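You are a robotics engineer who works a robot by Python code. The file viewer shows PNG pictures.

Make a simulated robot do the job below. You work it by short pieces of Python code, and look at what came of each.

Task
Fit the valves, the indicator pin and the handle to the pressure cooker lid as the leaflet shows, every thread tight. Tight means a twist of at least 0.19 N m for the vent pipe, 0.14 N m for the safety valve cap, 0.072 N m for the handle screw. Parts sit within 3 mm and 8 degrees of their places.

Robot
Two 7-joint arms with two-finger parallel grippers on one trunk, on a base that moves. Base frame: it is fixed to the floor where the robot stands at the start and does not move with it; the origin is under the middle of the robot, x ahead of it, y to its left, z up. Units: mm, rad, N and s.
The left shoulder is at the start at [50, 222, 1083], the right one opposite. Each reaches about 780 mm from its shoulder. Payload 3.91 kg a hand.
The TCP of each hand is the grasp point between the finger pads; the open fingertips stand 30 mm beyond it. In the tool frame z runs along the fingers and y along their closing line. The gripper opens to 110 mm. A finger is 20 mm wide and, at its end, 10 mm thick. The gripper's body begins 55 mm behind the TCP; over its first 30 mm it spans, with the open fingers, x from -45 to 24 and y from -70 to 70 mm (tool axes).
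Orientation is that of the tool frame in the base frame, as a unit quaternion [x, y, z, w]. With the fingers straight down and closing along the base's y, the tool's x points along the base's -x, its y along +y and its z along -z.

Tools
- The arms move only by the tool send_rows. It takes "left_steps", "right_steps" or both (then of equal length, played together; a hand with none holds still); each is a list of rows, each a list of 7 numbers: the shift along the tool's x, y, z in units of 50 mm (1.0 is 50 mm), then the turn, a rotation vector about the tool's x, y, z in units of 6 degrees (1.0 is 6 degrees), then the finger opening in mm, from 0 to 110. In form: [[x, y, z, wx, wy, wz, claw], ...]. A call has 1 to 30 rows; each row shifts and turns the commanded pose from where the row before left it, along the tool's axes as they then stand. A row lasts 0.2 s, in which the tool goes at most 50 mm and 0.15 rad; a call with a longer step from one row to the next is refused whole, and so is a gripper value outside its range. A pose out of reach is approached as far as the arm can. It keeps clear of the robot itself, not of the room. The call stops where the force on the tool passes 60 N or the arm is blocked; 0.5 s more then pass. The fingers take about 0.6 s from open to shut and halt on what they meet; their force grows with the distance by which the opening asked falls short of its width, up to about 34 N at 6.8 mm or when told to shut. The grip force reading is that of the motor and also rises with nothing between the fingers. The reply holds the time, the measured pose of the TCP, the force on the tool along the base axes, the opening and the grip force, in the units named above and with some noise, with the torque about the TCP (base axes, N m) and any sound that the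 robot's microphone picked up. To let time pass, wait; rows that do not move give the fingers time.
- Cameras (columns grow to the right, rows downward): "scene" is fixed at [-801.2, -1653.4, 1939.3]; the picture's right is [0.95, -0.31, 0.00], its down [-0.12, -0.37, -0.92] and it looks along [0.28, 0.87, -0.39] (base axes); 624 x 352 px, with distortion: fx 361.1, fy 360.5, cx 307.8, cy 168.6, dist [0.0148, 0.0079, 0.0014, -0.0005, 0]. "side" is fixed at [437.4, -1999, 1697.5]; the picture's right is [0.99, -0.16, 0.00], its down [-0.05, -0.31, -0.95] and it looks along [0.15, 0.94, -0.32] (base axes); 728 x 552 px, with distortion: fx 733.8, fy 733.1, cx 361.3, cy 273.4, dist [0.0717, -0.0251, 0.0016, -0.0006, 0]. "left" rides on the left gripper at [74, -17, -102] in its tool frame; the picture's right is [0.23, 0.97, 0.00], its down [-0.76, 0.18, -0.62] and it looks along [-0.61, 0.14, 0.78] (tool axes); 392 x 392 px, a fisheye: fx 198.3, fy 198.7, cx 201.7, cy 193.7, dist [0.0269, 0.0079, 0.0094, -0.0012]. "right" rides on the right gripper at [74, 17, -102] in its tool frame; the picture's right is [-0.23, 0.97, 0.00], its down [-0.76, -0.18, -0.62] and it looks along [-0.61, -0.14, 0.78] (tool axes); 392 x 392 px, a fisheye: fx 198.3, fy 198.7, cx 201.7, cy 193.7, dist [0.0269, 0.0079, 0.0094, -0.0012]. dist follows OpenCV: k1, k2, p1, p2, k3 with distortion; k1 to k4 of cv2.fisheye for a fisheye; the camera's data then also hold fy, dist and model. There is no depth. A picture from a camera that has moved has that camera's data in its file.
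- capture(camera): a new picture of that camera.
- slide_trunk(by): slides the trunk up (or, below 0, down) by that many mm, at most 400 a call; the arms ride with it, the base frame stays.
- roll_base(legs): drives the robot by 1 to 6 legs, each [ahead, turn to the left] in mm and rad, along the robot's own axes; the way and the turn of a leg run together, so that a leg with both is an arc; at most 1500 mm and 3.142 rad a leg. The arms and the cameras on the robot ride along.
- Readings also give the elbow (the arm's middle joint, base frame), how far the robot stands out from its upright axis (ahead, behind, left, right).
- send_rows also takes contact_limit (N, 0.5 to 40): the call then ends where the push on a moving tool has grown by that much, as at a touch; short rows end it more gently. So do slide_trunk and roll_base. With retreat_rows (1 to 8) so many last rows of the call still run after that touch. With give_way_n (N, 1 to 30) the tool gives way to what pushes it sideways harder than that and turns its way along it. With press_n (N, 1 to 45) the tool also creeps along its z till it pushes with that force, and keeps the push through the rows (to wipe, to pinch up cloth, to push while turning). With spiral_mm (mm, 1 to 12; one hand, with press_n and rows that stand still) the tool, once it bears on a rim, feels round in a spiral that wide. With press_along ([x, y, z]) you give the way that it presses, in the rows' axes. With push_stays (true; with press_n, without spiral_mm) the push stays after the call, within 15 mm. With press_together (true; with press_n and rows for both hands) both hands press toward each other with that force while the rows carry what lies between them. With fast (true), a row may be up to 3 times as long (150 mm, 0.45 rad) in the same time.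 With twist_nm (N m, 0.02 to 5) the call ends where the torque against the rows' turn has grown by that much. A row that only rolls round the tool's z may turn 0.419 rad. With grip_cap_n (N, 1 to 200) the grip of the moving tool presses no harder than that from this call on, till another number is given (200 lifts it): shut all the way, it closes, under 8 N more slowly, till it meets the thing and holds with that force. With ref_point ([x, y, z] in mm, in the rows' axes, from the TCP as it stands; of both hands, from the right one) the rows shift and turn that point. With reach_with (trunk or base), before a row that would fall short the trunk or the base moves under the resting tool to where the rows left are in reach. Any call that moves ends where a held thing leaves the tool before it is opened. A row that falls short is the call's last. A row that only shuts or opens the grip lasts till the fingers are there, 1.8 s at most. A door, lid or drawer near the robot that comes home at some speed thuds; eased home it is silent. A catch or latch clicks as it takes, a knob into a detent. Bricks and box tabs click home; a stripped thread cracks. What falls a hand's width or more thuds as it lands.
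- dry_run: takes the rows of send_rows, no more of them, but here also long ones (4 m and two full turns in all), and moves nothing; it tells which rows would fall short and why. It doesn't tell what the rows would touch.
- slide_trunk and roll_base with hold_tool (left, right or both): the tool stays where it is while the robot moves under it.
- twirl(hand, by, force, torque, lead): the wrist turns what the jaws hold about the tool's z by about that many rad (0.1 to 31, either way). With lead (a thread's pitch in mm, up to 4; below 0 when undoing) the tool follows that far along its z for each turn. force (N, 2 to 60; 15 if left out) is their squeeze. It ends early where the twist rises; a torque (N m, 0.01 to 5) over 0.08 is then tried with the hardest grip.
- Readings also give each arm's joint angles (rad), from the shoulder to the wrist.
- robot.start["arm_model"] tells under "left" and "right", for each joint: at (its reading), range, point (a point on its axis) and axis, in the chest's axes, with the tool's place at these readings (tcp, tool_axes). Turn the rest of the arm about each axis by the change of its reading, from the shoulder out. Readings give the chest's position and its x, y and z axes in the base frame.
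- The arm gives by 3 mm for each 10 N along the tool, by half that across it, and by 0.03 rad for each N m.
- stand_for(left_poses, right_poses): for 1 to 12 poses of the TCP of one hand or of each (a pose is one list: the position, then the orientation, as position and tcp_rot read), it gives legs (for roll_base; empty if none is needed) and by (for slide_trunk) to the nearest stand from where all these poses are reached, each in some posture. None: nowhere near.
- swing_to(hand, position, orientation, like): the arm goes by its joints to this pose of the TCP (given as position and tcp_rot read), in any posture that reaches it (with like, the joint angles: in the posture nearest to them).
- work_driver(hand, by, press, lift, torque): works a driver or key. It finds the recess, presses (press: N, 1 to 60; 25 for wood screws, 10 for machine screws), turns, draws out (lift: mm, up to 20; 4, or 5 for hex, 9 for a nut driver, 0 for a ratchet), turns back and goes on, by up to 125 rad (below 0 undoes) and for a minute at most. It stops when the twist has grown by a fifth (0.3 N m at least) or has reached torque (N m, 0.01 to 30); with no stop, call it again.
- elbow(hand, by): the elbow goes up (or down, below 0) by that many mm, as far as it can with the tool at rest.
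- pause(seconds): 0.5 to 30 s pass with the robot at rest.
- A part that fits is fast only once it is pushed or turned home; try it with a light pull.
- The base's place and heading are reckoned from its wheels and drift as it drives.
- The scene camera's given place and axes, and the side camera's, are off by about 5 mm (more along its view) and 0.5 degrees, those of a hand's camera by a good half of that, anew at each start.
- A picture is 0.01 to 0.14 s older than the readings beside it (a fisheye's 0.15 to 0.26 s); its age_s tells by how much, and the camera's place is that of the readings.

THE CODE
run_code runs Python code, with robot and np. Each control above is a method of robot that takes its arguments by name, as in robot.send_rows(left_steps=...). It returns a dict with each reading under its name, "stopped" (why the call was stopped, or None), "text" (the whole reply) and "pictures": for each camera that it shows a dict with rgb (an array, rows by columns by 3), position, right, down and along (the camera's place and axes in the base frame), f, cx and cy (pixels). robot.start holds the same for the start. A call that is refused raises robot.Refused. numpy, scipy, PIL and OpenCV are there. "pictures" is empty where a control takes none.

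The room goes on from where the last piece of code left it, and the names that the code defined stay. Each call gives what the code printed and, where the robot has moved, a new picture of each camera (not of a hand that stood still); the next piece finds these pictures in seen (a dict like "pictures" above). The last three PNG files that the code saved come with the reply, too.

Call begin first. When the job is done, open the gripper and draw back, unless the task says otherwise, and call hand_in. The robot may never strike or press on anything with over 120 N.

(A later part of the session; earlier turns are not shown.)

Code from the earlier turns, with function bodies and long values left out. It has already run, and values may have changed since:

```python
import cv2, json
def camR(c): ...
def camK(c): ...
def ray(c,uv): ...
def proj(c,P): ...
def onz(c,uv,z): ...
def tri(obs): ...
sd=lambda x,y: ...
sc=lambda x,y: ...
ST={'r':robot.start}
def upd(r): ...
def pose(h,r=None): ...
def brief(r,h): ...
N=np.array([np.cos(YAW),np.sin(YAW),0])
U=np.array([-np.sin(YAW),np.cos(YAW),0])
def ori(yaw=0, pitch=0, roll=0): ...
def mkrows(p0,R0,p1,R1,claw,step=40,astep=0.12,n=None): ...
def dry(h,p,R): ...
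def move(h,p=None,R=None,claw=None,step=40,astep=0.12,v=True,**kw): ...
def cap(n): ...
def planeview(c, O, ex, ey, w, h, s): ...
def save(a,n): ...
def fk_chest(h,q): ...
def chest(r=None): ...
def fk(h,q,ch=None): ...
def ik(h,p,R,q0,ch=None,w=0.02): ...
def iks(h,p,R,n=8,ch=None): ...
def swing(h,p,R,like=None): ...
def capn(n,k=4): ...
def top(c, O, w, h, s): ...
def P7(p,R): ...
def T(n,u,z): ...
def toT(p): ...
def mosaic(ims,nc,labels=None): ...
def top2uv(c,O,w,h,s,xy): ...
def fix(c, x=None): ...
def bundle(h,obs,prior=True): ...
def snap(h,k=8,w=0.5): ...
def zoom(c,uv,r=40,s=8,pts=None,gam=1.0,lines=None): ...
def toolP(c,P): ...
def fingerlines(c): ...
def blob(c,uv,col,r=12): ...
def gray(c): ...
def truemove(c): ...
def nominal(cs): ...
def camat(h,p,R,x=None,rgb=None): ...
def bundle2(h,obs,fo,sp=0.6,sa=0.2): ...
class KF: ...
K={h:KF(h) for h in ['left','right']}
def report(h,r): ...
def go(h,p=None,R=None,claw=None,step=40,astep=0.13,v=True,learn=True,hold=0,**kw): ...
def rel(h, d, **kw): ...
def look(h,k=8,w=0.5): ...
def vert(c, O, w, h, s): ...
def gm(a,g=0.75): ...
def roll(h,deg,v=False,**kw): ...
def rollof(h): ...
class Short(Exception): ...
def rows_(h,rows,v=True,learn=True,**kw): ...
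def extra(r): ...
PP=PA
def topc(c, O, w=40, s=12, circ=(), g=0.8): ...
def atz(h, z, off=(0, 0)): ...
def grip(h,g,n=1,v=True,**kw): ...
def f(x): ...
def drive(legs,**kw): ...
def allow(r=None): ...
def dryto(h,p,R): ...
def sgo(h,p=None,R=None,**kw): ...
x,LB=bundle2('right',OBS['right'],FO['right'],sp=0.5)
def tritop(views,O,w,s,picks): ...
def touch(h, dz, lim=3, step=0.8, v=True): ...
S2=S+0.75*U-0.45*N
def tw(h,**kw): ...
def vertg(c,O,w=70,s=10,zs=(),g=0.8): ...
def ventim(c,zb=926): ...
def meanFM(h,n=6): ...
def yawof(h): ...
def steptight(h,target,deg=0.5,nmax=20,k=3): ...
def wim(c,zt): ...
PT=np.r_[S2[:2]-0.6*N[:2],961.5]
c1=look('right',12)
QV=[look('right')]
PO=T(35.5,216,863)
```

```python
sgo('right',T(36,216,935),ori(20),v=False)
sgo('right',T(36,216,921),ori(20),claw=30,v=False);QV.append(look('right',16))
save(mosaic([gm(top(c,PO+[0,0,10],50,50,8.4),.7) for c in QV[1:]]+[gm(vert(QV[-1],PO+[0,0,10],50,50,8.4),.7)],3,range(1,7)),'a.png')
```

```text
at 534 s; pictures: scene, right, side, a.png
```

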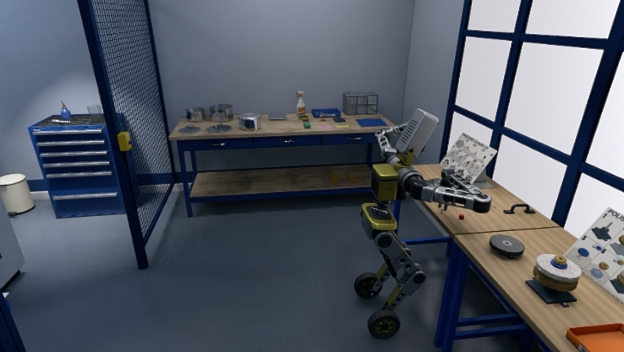

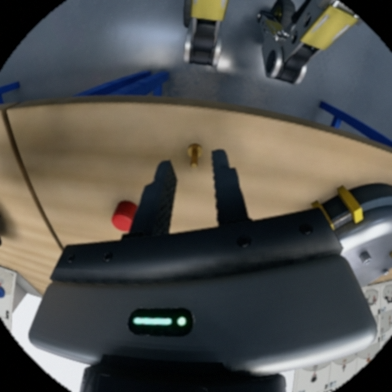

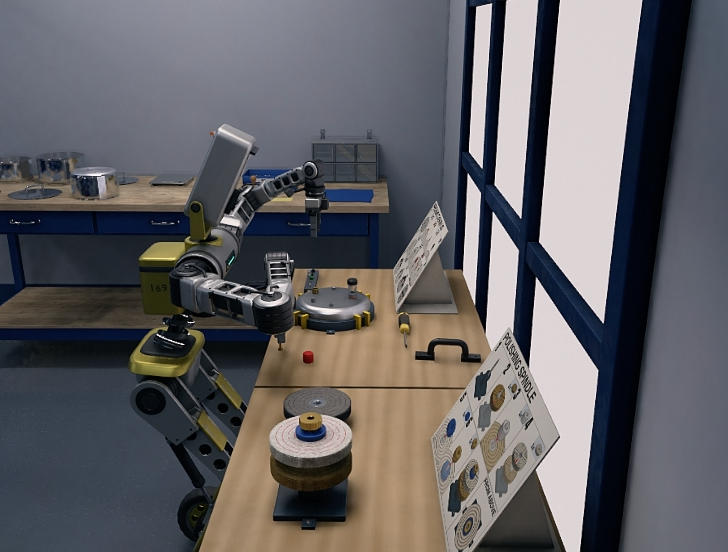

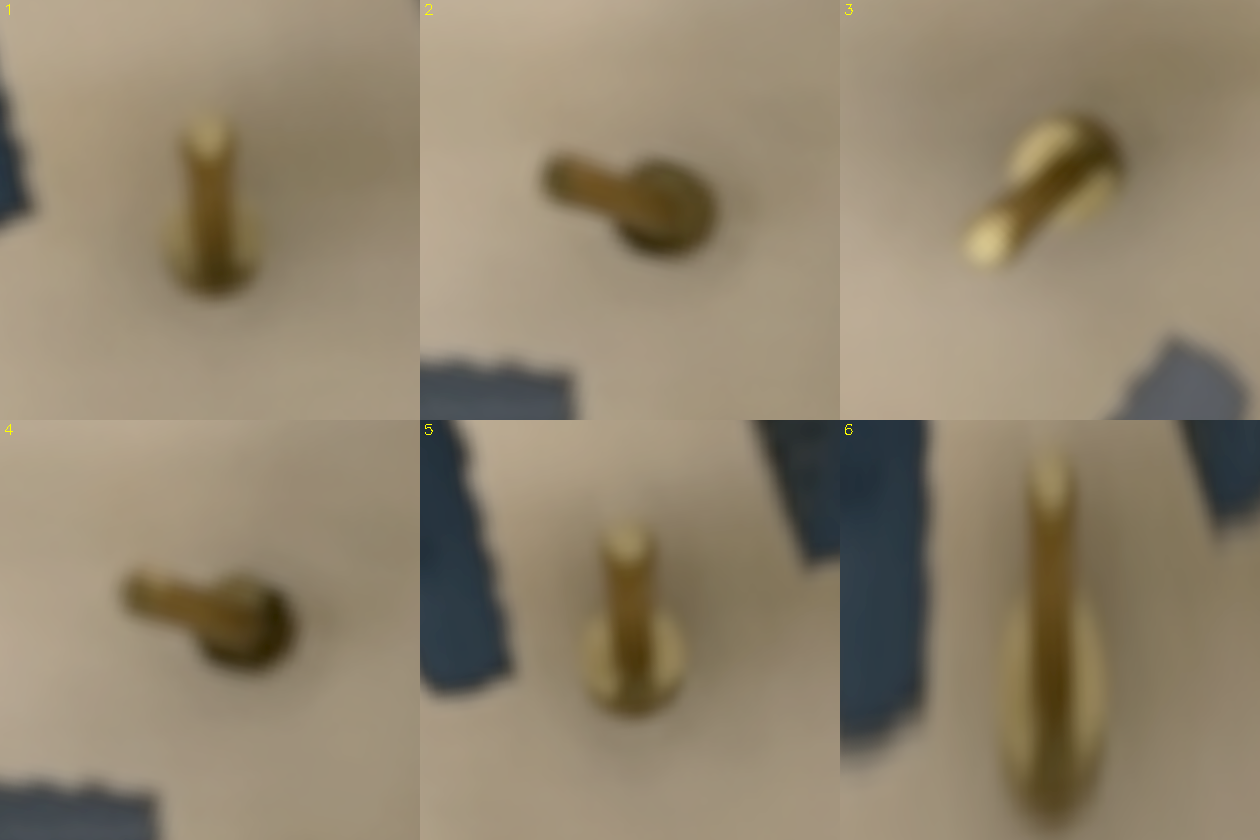

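```python
PTp=tritop(QV,PO+[0,0,10],50,8.4,{1:(208,133),2:(141,176),3:(144,247),4:(140,172),5:(207,122)})
PDi=tritop(QV,PO+[0,0,10],50,8.4,{1:(213,243),2:(243,206),3:(224,171),4:(241,202),5:(214,238)})
sgo('right',T(60,260,1030),ori(40),v=False)
SE=LB['seat'].copy()
EV=[]
for p,R in [(np.r_[SE[:2],1030],ori(60)),(np.r_[SE[:2],985],ori(60)),(np.r_[SE[:2],985],ori(0)),(np.r_[SE[:2],985],ori(120)),(np.r_[(SE+60*U+20*N)[:2],985],ori(90))]:
    if np.degrees((K['right'].R.inv()*R).magnitude())>100: sgo('right',p,ori(60),v=False)
    sgo('right',p,R,claw=30,v=False);EV.append(look('right'))
print(ST['r']['right_joint angles'],ST['r']['right_elbow'])
save(mosaic([topc(c,SE,40,10,[(SE,9.2)]) for c in EV],3,range(6)),'a.png')
```

```text
[ 514.87 -132.81  889.06] [ 36.75 216.26 889.06] [[0.4, 0.7], [0.1, 0.1], [0.9, -0.9], [0.6, -0.1], [0.4, 0.3]]
[ 515.24 -132.82  863.11] [ 37.11 216.32 863.11] [[0.5, 1.2], [0.3, 0.0], [1.0, -0.8], [0.7, -0.3], [0.7, 0.2]]
right hand would fall short: row 2, 3, 4 (row 2: joint 2 at its end (1 is at the shoulder); short by 11.0 mm and 0.087 rad; no clear posture reaches the last pose from here; it does with the tool turned by [0.262, -0.052, 0.0] rad about the base axes; with reach_with the robot looks for a place from which the rows are in reach)
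Traceback (most recent call last):
  File "code59", line 9, in <module>
    sgo('right',p,R,claw=30,v=False);EV.append(look('right'))
    ~~~^^^^^^^^^^^^^^^^^^^^^^^^^^^^^
  File "code34", line 13, in sgo
    if not dryto(h,p,R):raise Short()
                        ^^^^^^^^^^^^^
Short
at 547 s; pictures: scene, right, side
```

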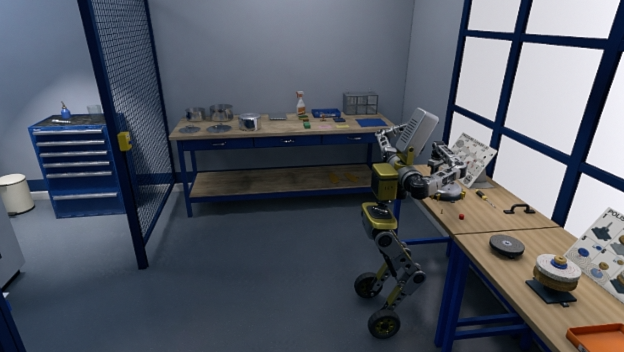

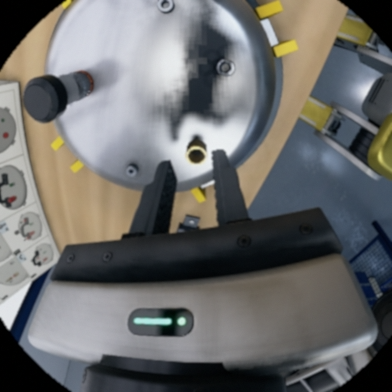

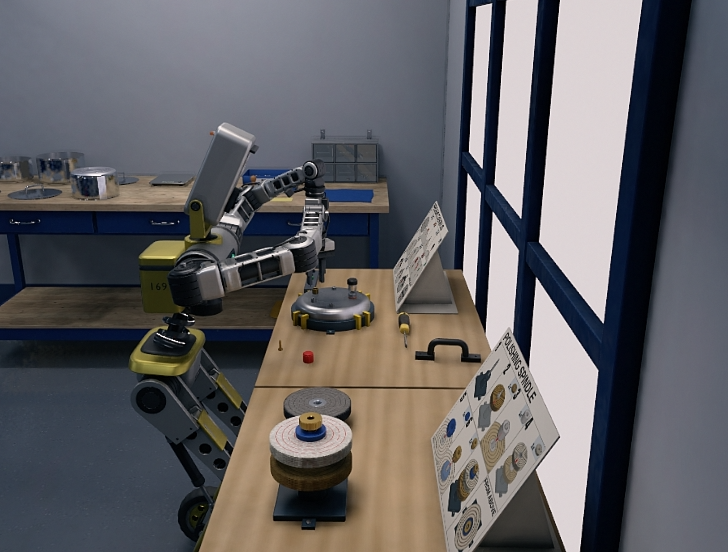

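```python
print(ST['r']['right_joint angles'],ST['r']['right_elbow'],ST['r']['robot x, y, heading'],ST['r']['chest position'],ST['r']['chest axes'])
save(mosaic([topc(c,SE,40,10,[(SE,9.2)]) for c in EV],2,range(6)),'a.png')
```

```text
[1.737, -0.339, -1.428, 1.239, 1.689, -1.702, -0.508] [574.6, -135.3, 1133.8] [279.9, 28.0, -0.191] [280.0, 28.0, 1085.2] [[0.9824, -0.187, 0.0], [0.187, 0.9824, 0.0], [0.0, 0.0, 1.0]]
at 547 s; pictures: a.png
```

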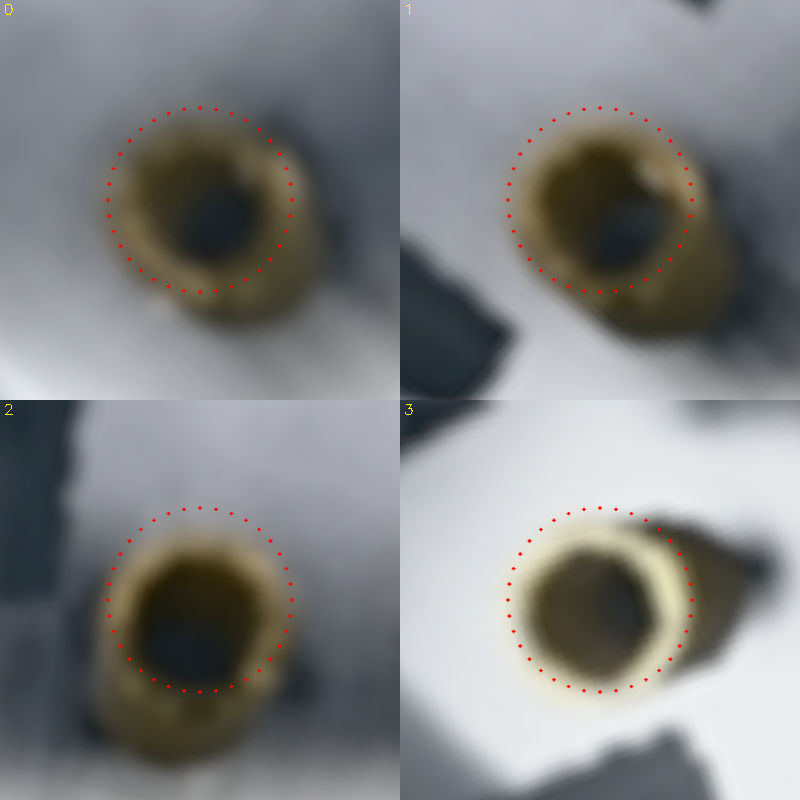

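```python
sgo('right',np.r_[SE[:2],1030],ori(60),v=False)
sgo('right',T(60,260,1020),ori(40),v=False)
pp=(PTp+PDi)/2
sgo('right',np.r_[pp[:2],960],ori(60),v=False)
sgo('right',np.r_[pp[:2],925],ori(60),claw=18,step=12,v=False)
sgo('right',np.r_[pp[:2],907.5],ori(60),step=5)
def toolview(c,zt,w=40,s=15,circ=(),g=.7):
    # view on the plane tool-z=zt; image up = -x tool (away from camera), right = -y tool... drawn circles: (x,y,z,r) in the tool frame
    R=c['tR'];O=c['tp']+R.apply([0,0,zt]);ex=R.apply([0,-1,0]);ey=R.apply([1,0,0]);nz=R.apply([0,0,1])
    im=gm(planeview(c,O,ex,ey,w,w,s),g).copy()
    for k,(x,y,z,r) in enumerate(circ):
        a=np.linspace(0,2*np.pi,37 if r>4 else 17)[:-1];Q=c['tp']+R.apply(np.c_[x+r*np.cos(a),y+r*np.sin(a),z+0*a])
        Q=c['position']+(Q-c['position'])*(((O-c['position'])@nz)/((Q-c['position'])@nz))[:,None]
        for q in np.c_[((Q-O)@ex+w/2)*s-.5,((Q-O)@ey+w/2)*s-.5]:cv2.circle(im,tuple(np.round(q*16).astype(int)),18,[(255,0,0),(0,255,255),(255,0,255),(0,255,0)][k%4],-1,cv2.LINE_AA,4)
    return im
c=look('right',12);zt=K['right'].p[2]
save(toolview(c,30,40,15,[(0,0,zt-889,2.5),(0,0,zt-863,6)]),'a.png')
```

```text
r t 553.8 cmd [ 514.98 -132.82  907.29] read [ 514.7 -132.9  906.6] F [0.3, -0.2, -0.1] M [-0.02, 0.03, 0.03] gap 18.4 gf 0.1
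at 554 s; pictures: scene, right, side, a.png
```

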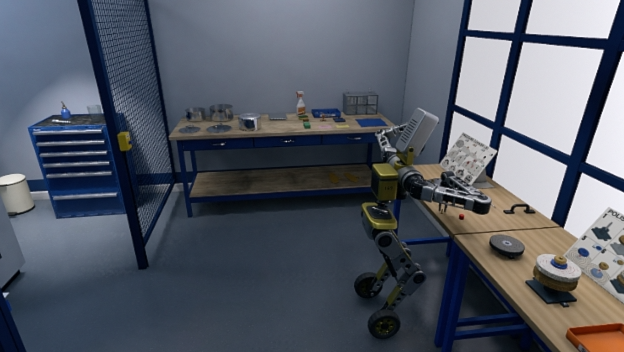

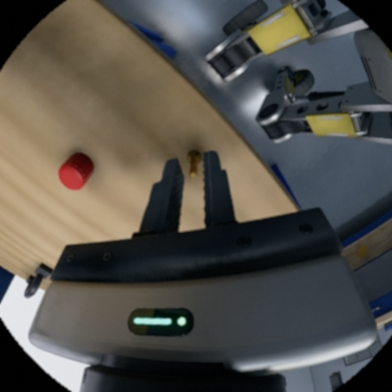

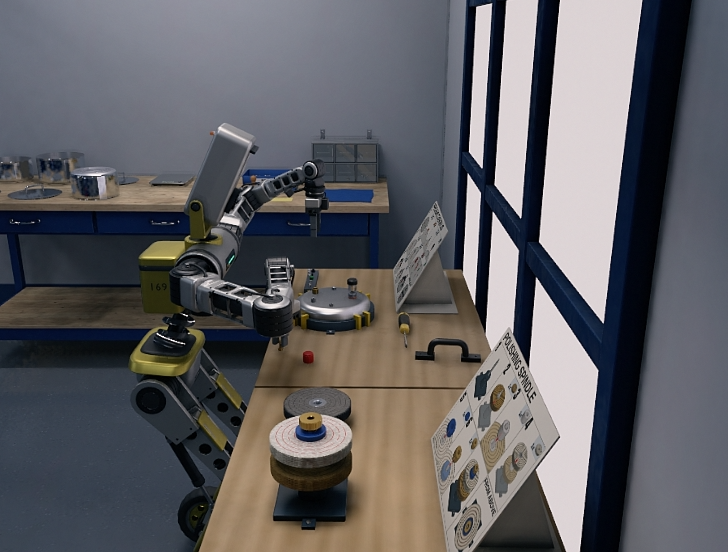

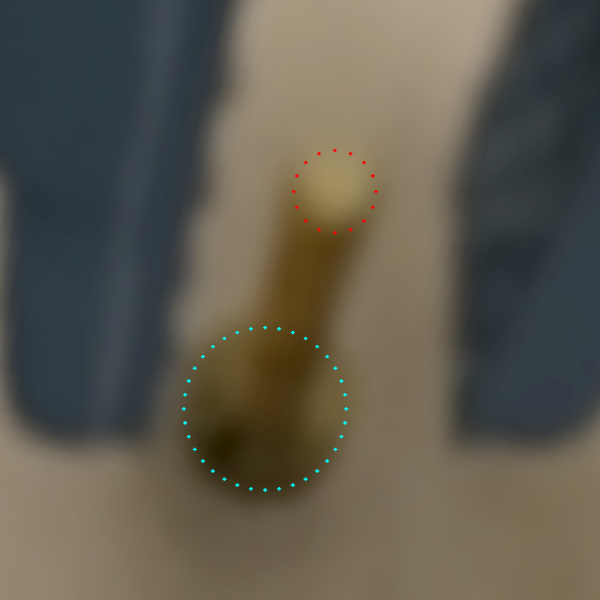

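```python
grip('right',10,v=False)
grip('right',0,grip_cap_n=10)
c=look('right',12);i1=toolview(c,30,40,15,[(0,0,zt-889,2.5),(0,0,zt-863,6)])
rel('right',[0,0,15],step=4,v=False);rel('right',[0,0,60],v=False)
c=look('right',12);report('right',ST['r']);i2=toolview(c,30,40,15,[(0,0,zt-889,2.5),(0,0,zt-863,6)])
save(mosaic([i1,i2],2),'a.png')
```

```text
r t 555.9 cmd [ 514.98 -132.82  907.29] read [ 514.7 -132.8  906.8] F [0.09, -0.03, 0.05] M [-0.02, 0.02, -0.01] gap 5.3 gf 10.9 
r t 558.9 cmd [ 514.98 -132.82  982.29] read [ 515.9 -132.8  982.1] F [-0.27, -0.12, 0.09] M [0.0, 0.0, 0.04] gap 5.3 gf 11.7
at 559 s; pictures: scene, right, side, a.png
```

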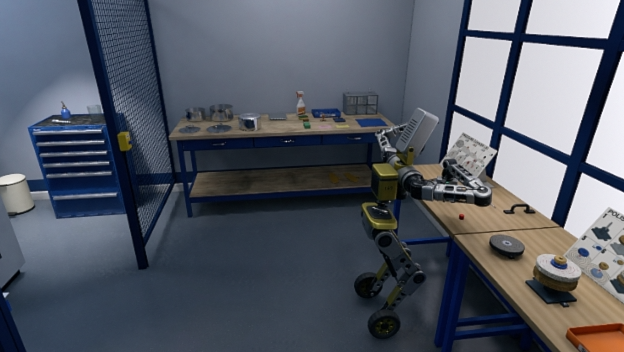

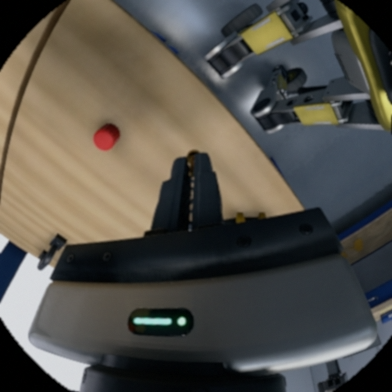

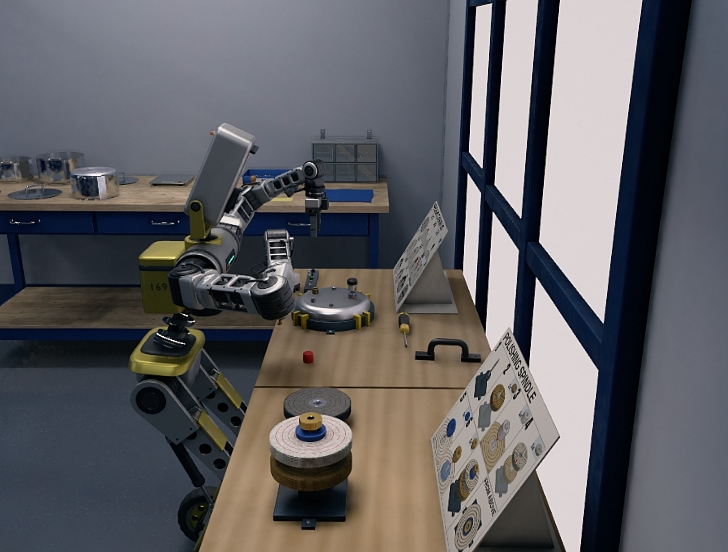

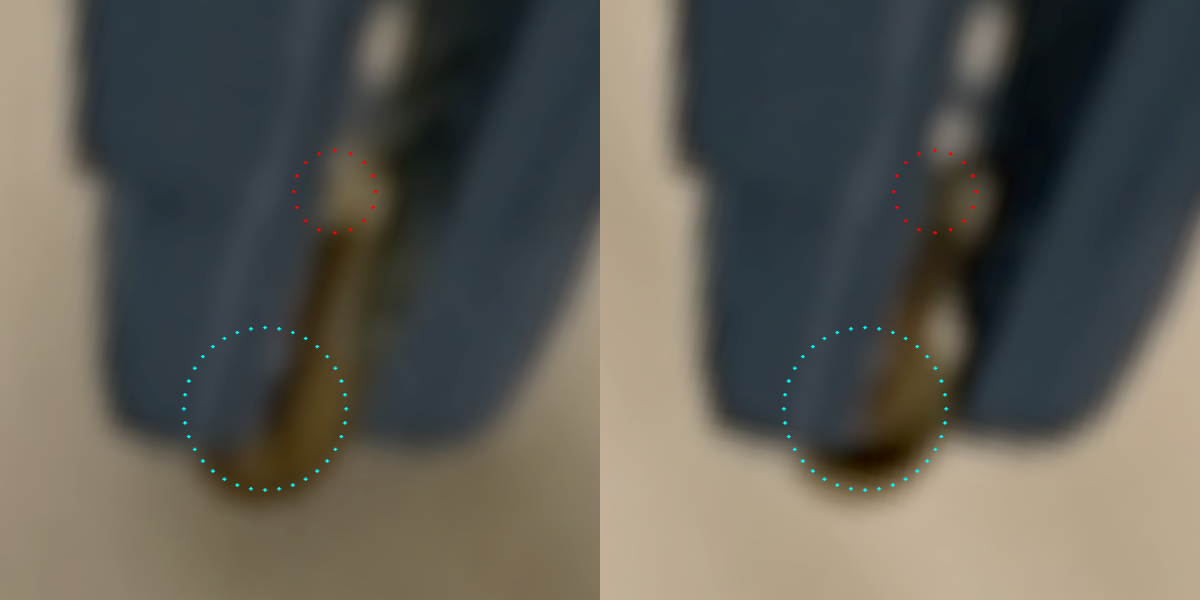

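```python
sgo('right',T(70,260,1040),ori(45),v=False)
drive([[0,0.27]])
SE=T(110.8,511.8,934.7)
sgo('right',np.r_[(SE+20*N)[:2],1020],ori(20),v=False)
sgo('right',np.r_[(SE+20*N)[:2],992],ori(0),v=False);ca=look('right')
sgo('right',np.r_[(SE+20*U)[:2],992],ori(90));cb=look('right')
print(ST['r']['right_joint angles'],ST['r']['right_elbow'])
save(mosaic([topc(c,SE,40,15,[(SE,9.2),(SE,7)]) for c in [ca,cb]],2),'a.png')
```

```text
base [281.5, 28.7, 0.082] [-221.77  333.38    0.  ] 15.01149423242757 
r t 567.7 cmd [644.17 164.96 992.23] read [644.2 166.1 992.6] F [-0.1, -0.1, -0.3] M [-0.01, 0.0, 0.0] gap 5.3 gf 11.4 
[1.772, -0.084, -1.463, 1.412, 1.756, -1.689, 0.213] [632.4, -119.9, 1144.3]
at 568 s; pictures: scene, right, left, side, a.png
```

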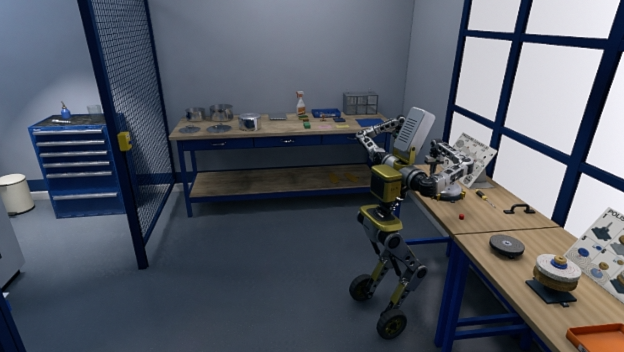

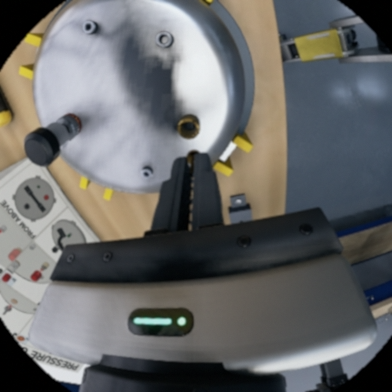

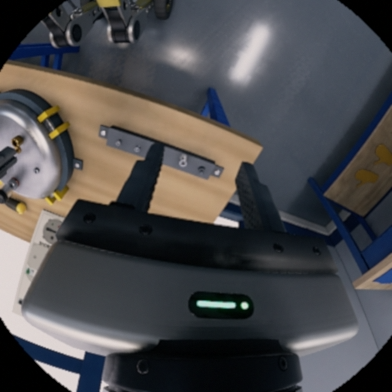

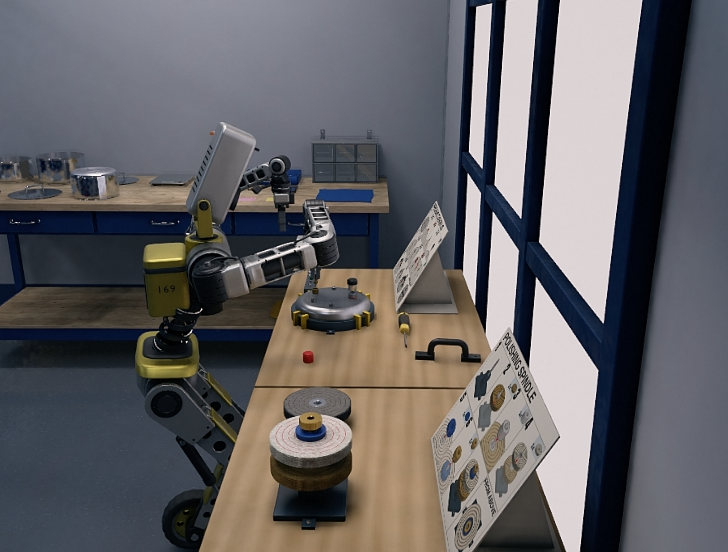

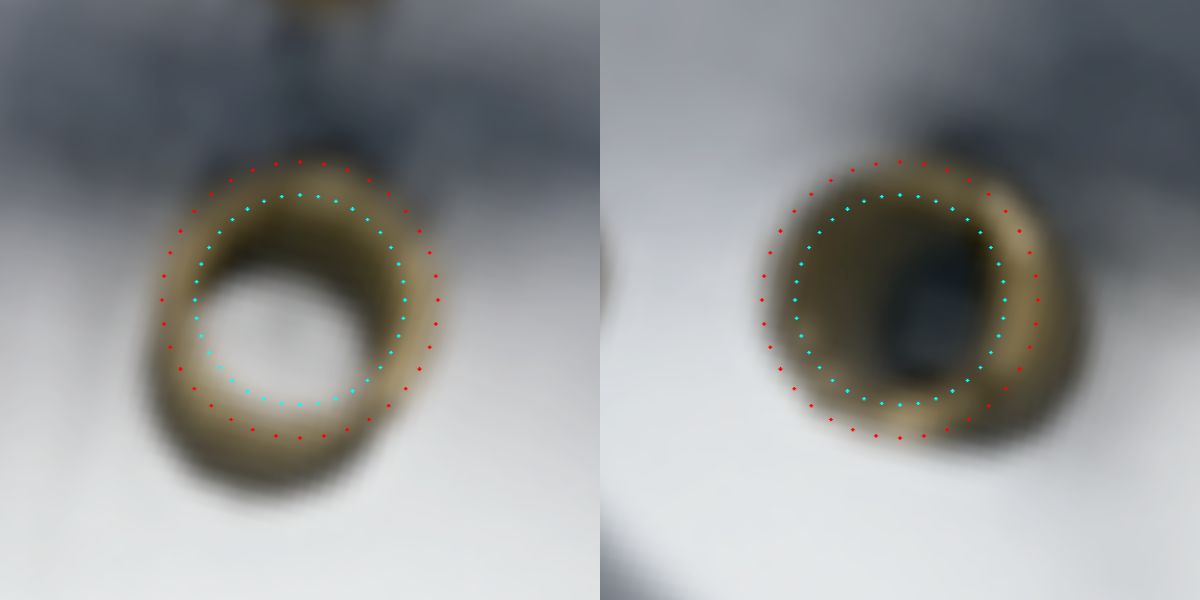

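```python
go('right',np.r_[(SE+0.1*N)[:2],988],learn=False)
r=touch('right',24,3,step=0.9)
c=look('right');report('right',ST['r'])
save(toolview(c,30,40,15,[(0,0,zt-889,2.5),(0,0,K['right'].p[2]-934.7,9.2)]),'a.png')
```

```text
r t 568.8 cmd [640.74 144.68 988.  ] read [640.1 144.8 987.5] F [0.3, -0.1, -0.1] M [0.01, -0.02, -0.02] gap 5.3 gf 11.8 
r t 574.6 cmd [640.2 145.  967.2] read [640.2 145.  967.2] F [-0.1, 0.7, 0.9] M [0.0, -0.02, 0.05] gap 5.3 gf 11.6 stopped in row 27 (right hand): the force on the tool changed by as much as was asked; the commanded pose now lies on the row's line, as far along as the tool got
r t 575.1 cmd [640.74 144.68 967.2 ] read [640.2 145.  967.2] F [0.06, 0.09, 0.47] M [0.02, 0.0, -0.02] gap 5.3 gf 11.6
at 575 s; pictures: scene, right, side, a.png
```

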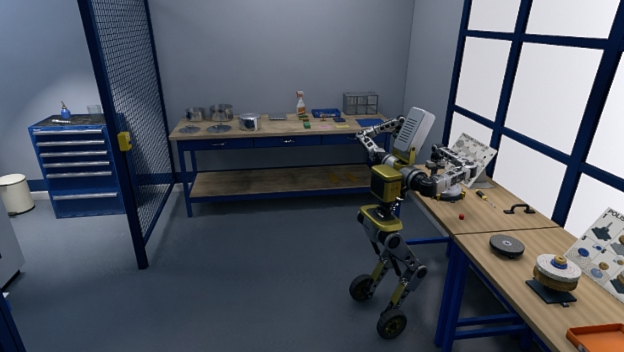

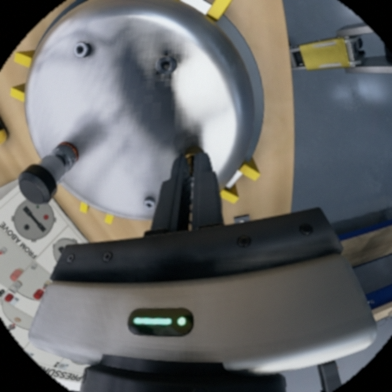

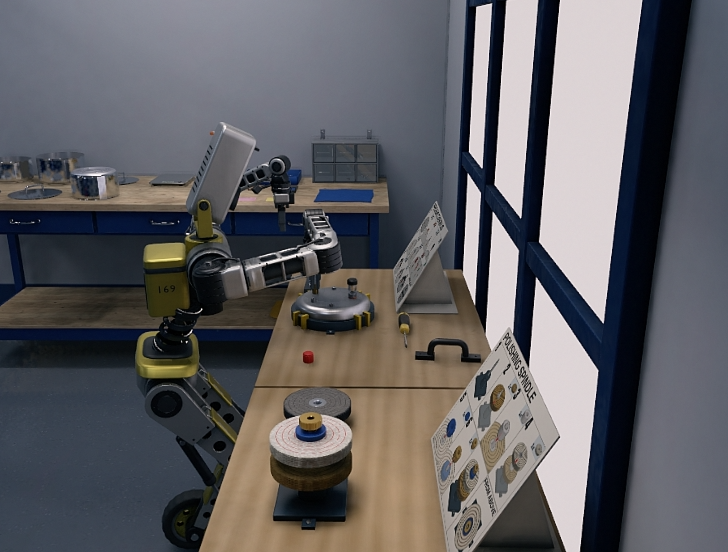

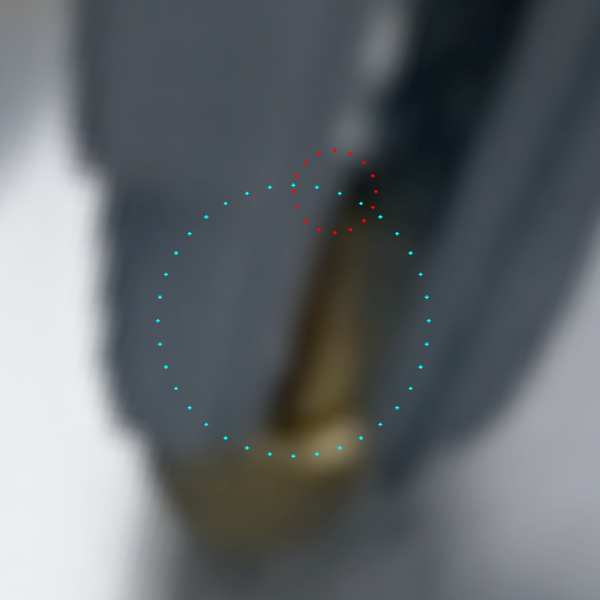

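```python
grip('right',20)
rel('right',[0,0,25],step=5,v=False)
c=look('right',12);i1=topc(c,SE,50,12,[(SE,9.2),(np.r_[SE[:2],948.5],2.5)])
rel('right',[0,0,45],v=False)
sgo('right',T(110,300,1030),ori(60),claw=45,v=False)
RC=T(122,140,885)
sgo('right',np.r_[RC[:2],980],ori(30),v=False)
CV=[look('right')]
save(mosaic([i1,topc(CV[0],RC,60,10)],2),'a.png')
print(ST['r']['right_joint angles'],ST['r']['left_joint angles'],toT(K['left'].p),rollof('left'))
```

```text
r t 575.7 cmd [640.74 144.68 967.2 ] read [640.1 145.  967.2] F [-0.14, 0.23, 0.19] M [0.02, 0.01, 0.04] gap 20.2 gf 0.1 
[1.792, 1.365, -1.424, 2.391, 1.873, -1.782, 0.799] [2.946, 1.417, -2.414, 1.899, 1.915, -2.009, 0.393] [ -26.88  811.3  1075.8 ] [ -0.01  -0.11 -10.31]
at 582 s; pictures: scene, right, side, a.png
```

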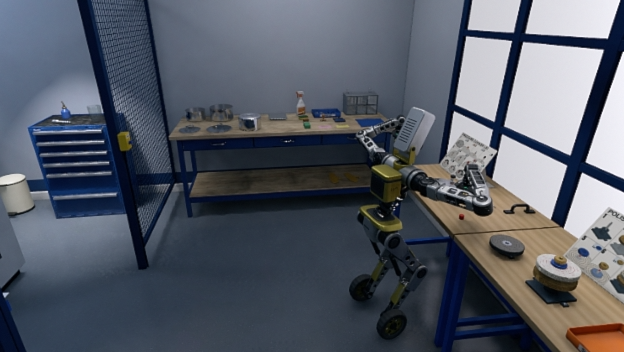

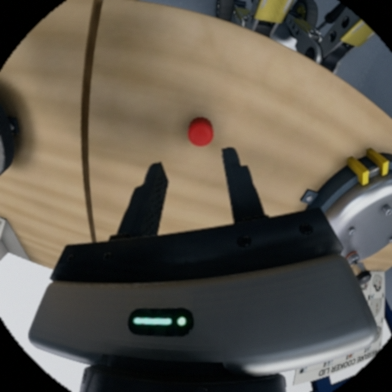

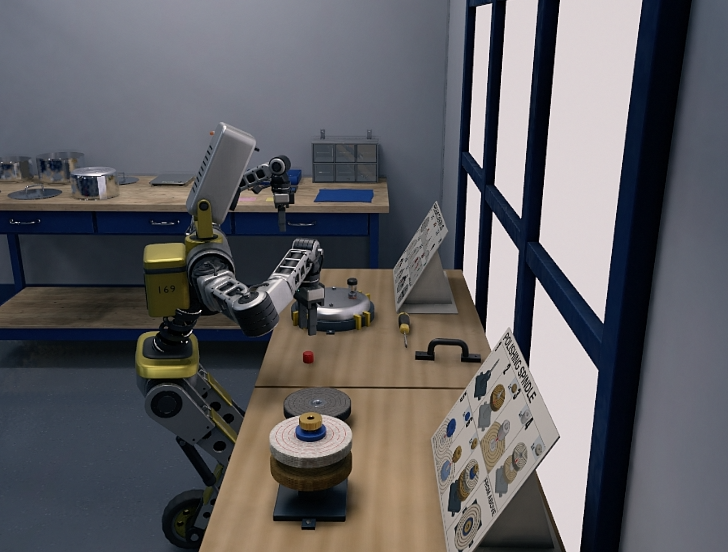

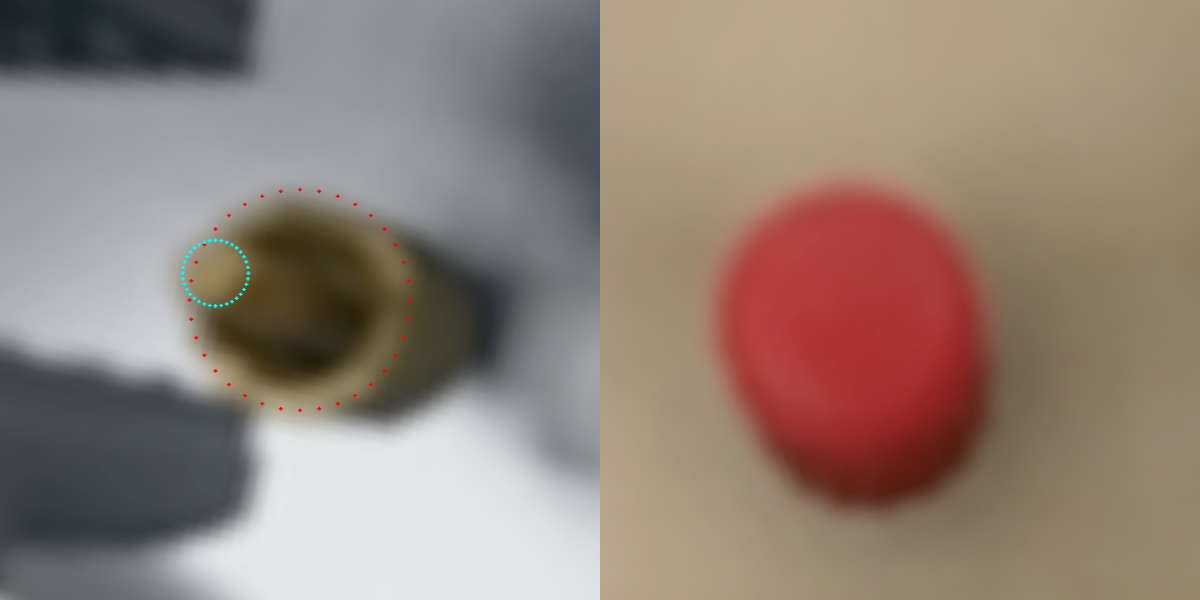

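```python
SP=PP['spr'].copy()+(-2.5*N)
sgo('left',T(70,800,1010),ori(0),claw=30,v=False)
PV=[]
for y in [0,-70,0,60,0]:
    sgo('left',np.r_[SP[:2],940],ori(y),v=False);PV.append(look('left'))
print(ST['r']['left_joint angles'],ST['r']['left_elbow'])
save(mosaic([topc(c,SP,40,10,[(SP,6.3)]) for c in PV],3,range(6)),'a.png')
```

```text
[2.168, 1.288, -2.124, 1.789, 1.731, -1.56, 0.19] [376.2, 541.9, 1129.9]
at 596 s; pictures: scene, left, side, a.png
```

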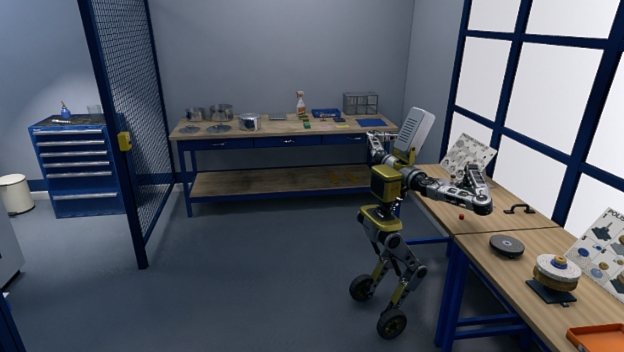

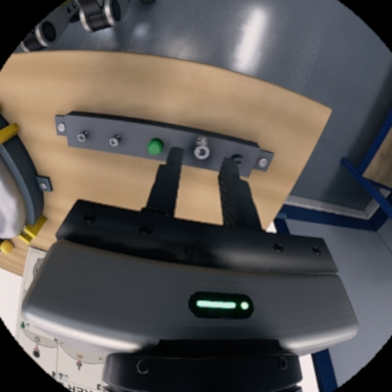

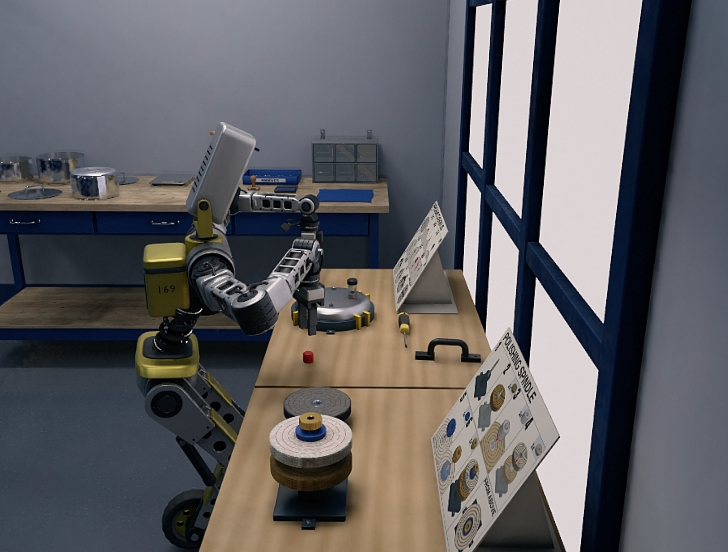

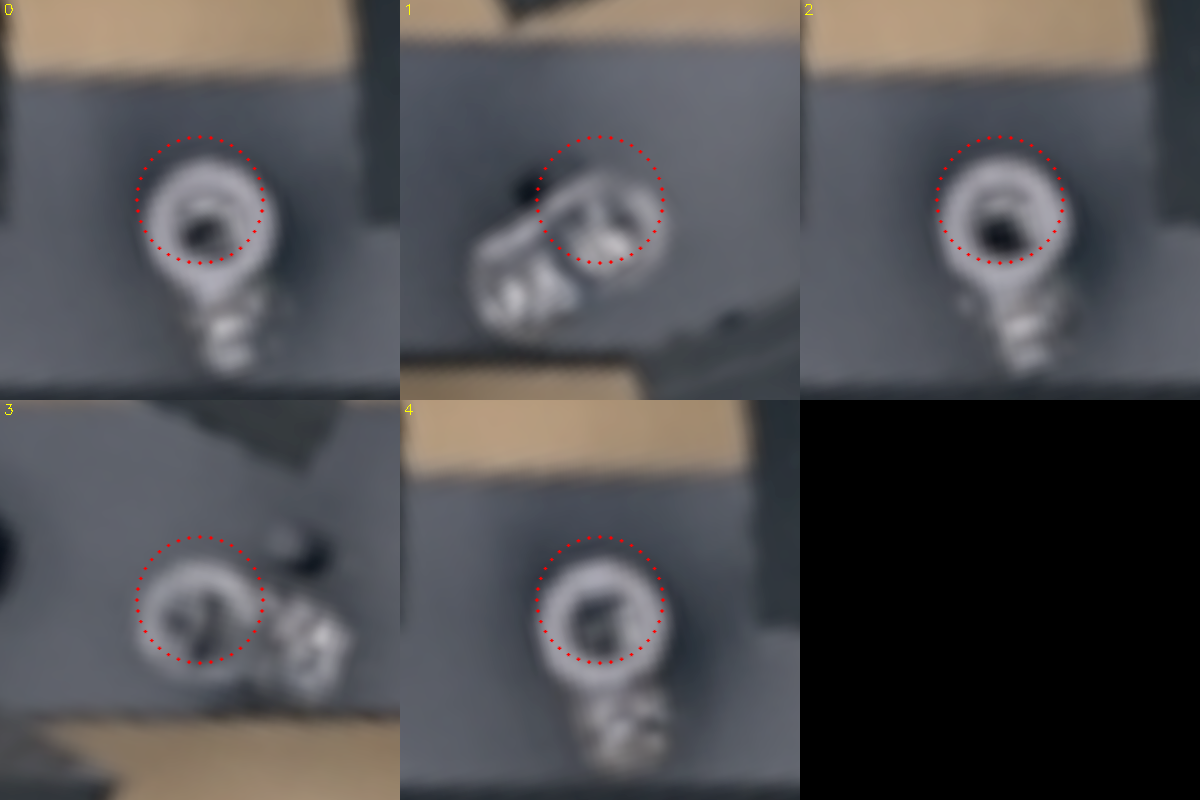

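```python
SP=SP-0.3*U-2.35*N
go('left',np.r_[SP[:2],930],claw=24,learn=False,v=False)
rel('left',[0,0,-13],step=4)
c=look('left',12);zs=K['left'].p[2]
save(toolview(c,zs-895.5,40,15,[(0,0,zs-895.5,6.3),(0,0,zs-873,6.3)]),'a.png')
```

```text
l t 598.2 cmd [650.37 453.78 917.  ] read [650.3 454.6 917.6] F [-0.1, -0.9, -0.5] M [-0.02, -0.01, 0.0] gap 23.8 gf 0.0
at 599 s; pictures: scene, left, side, a.png
```

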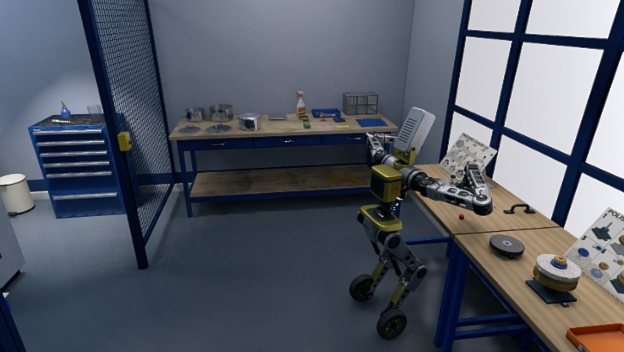

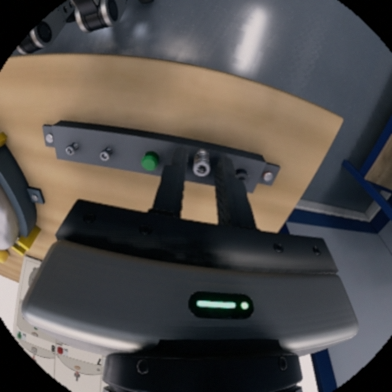

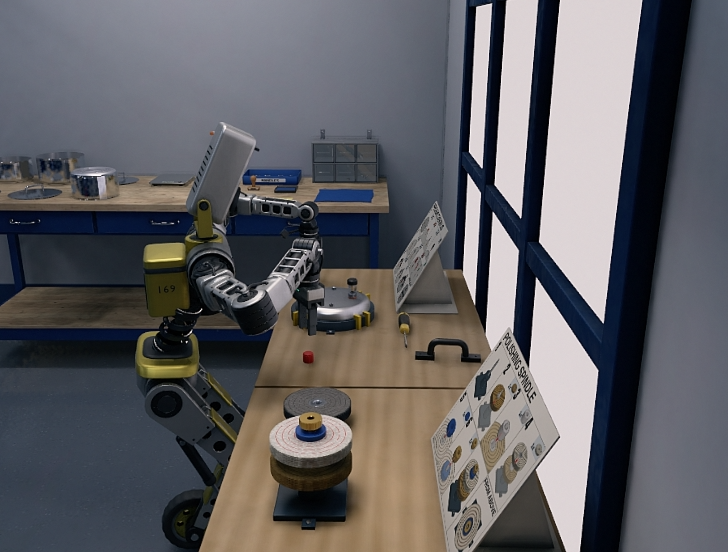

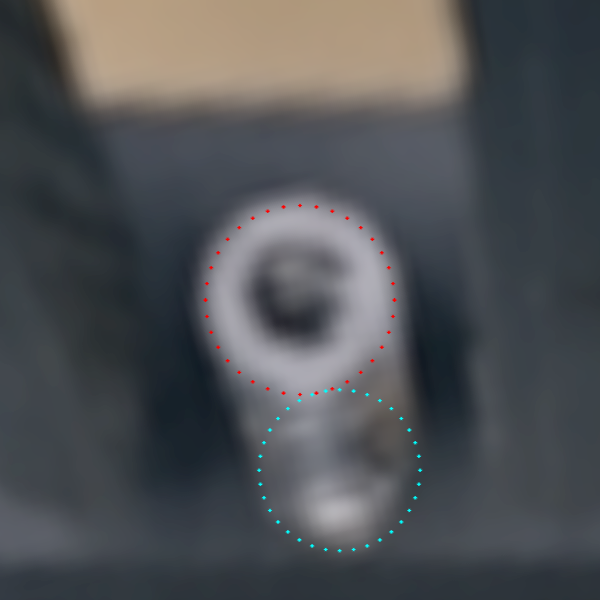

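```python
grip('left',16,v=False)
grip('left',0,grip_cap_n=9)
rel('left',[0,0,14],step=4,v=False);rel('left',[0,0,75],v=False)
c=look('left',12);report('left',ST['r']);i0=toolview(c,zs-895.5,40,15,[(0,0,zs-895.5,6.3),(0,0,zs-873,6.3)])
SEl=SE.copy();STM=np.r_[SE[:2],948.5]
sgo('left',np.r_[(SE+20*N+40*U)[:2],1020],ori(0),v=False)
sgo('left',np.r_[(SE+20*N)[:2],1000],ori(0),v=False);ca=look('left')
sgo('left',np.r_[(SE-20*U)[:2],1000],ori(-90));cb=look('left')
print(ST['r']['left_joint angles'],ST['r']['left_elbow'])
save(mosaic([i0]+[topc(c,SE,40,15,[(SE,9.2),(SE,7),(STM,2.5)]) for c in [ca,cb]],3),'a.png')
```

```text
l t 600.3 cmd [650.37 453.78 917.  ] read [650.3 454.6 917.7] F [-0.14, 0.13, -0.1] M [-0.02, -0.01, 0.03] gap 11.7 gf 11.4 
l t 602.9 cmd [ 650.37  453.78 1006.  ] read [ 650.3  454.9 1006.9] F [0.11, -0.03, -0.39] M [0.02, -0.01, 0.0] gap 11.6 gf 11.4 
l t 609.1 cmd [ 637.03  125.15 1000.69] read [ 637.1  125.4 1001.9] F [0.4, 0.1, -0.1] M [-0.03, -0.03, 0.02] gap 11.6 gf 11.1 
[2.004, 0.506, -1.686, 1.941, 1.958, -1.527, -0.433] [546.7, 398.1, 1197.5]
at 610 s; pictures: scene, left, side, a.png
```

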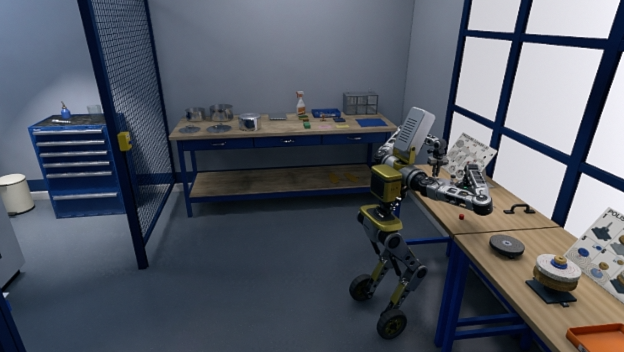

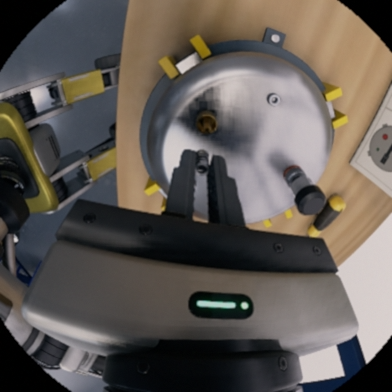

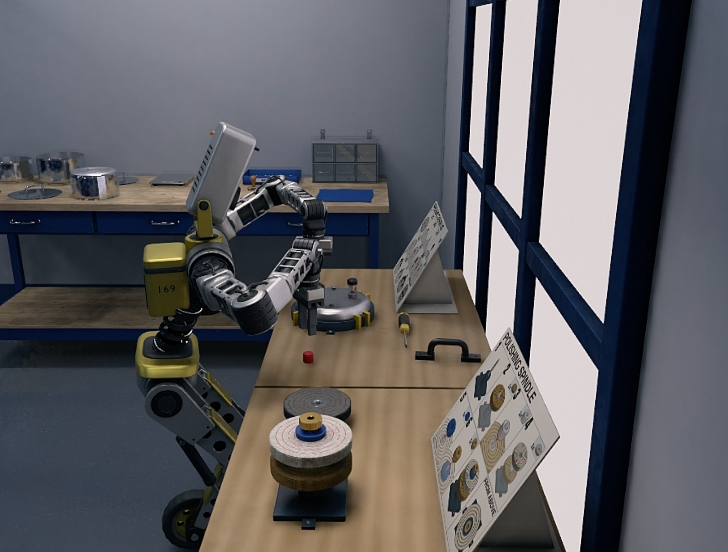

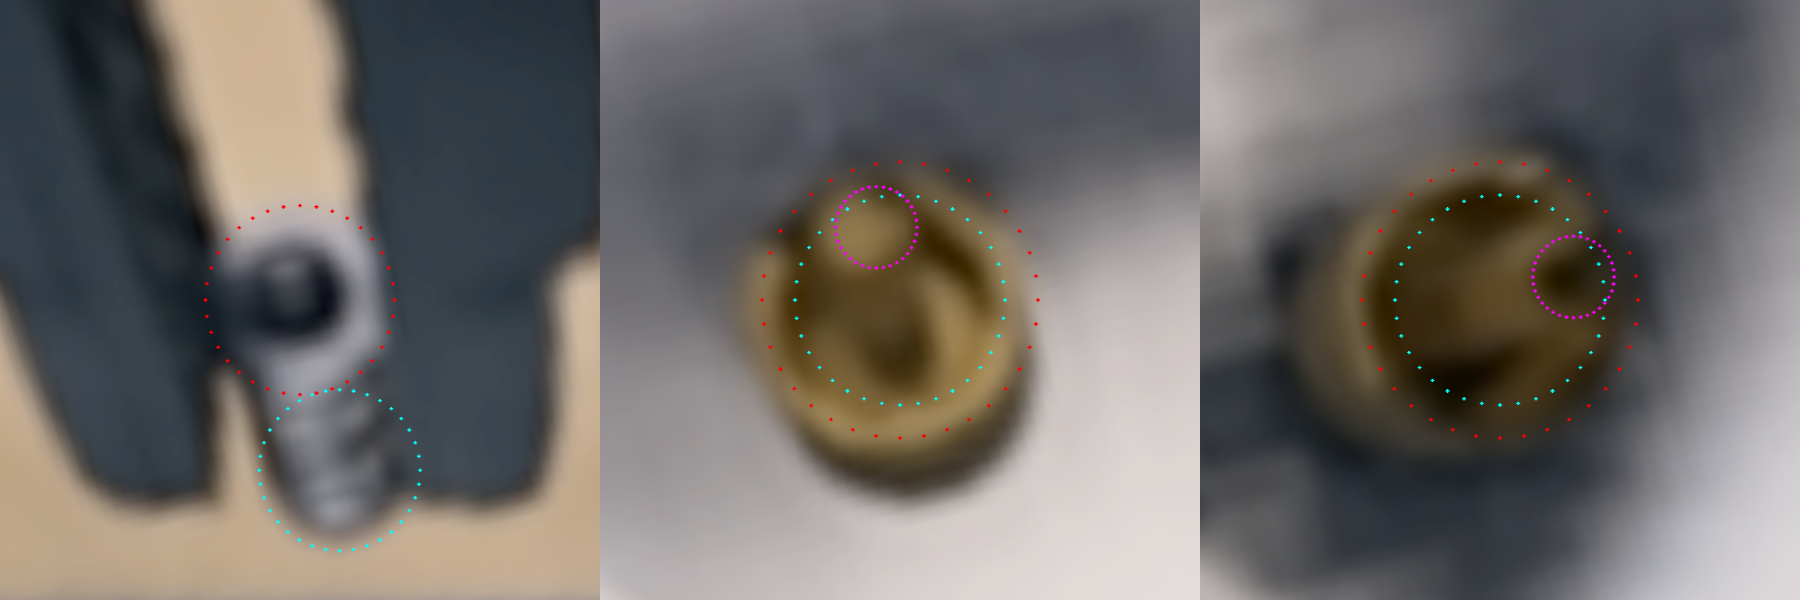

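```python
go('left',np.r_[(SE+1.2*U)[:2],998],learn=False)
r=touch('left',18,3,step=0.8)
if not r['stopped']: r=touch('left',16,3,step=0.8)
c=look('left',12);report('left',ST['r'])
save(toolview(c,zs-895.5,40,15,[(0,0,zs-895.5,6.3),(0,0,K['left'].p[2]-934.7,9.2)]),'a.png')
```

```text
l t 610.2 cmd [640.85 145.88 998.  ] read [639.9 146.8 998.9] F [-0.1, -0.6, -0.5] M [0.02, -0.02, 0.0] gap 11.6 gf 11.0 
l t 615.0 cmd [640.85 145.88 980.  ] read [641.6 146.6 980.2] F [0.3, 0.4, 0.4] M [0.02, -0.01, 0.03] gap 11.6 gf 10.9 
l t 617.0 cmd [640.2 145.7 976.8] read [640.2 145.7 976.8] F [0.2, -0.1, -0.1] M [-0.01, 0.05, -0.03] gap 11.6 gf 10.8 stopped in row 7 (left hand): the force on the tool changed by as much as was asked; the commanded pose now lies on the row's line, as far along as the tool got
l t 617.5 cmd [640.85 145.88 976.8 ] read [640.3 145.6 976.9] F [-0.13, 0.37, 0.17] M [0.03, 0.01, 0.01] gap 11.6 gf 11.4
at 617 s; pictures: scene, left, side, a.png
```

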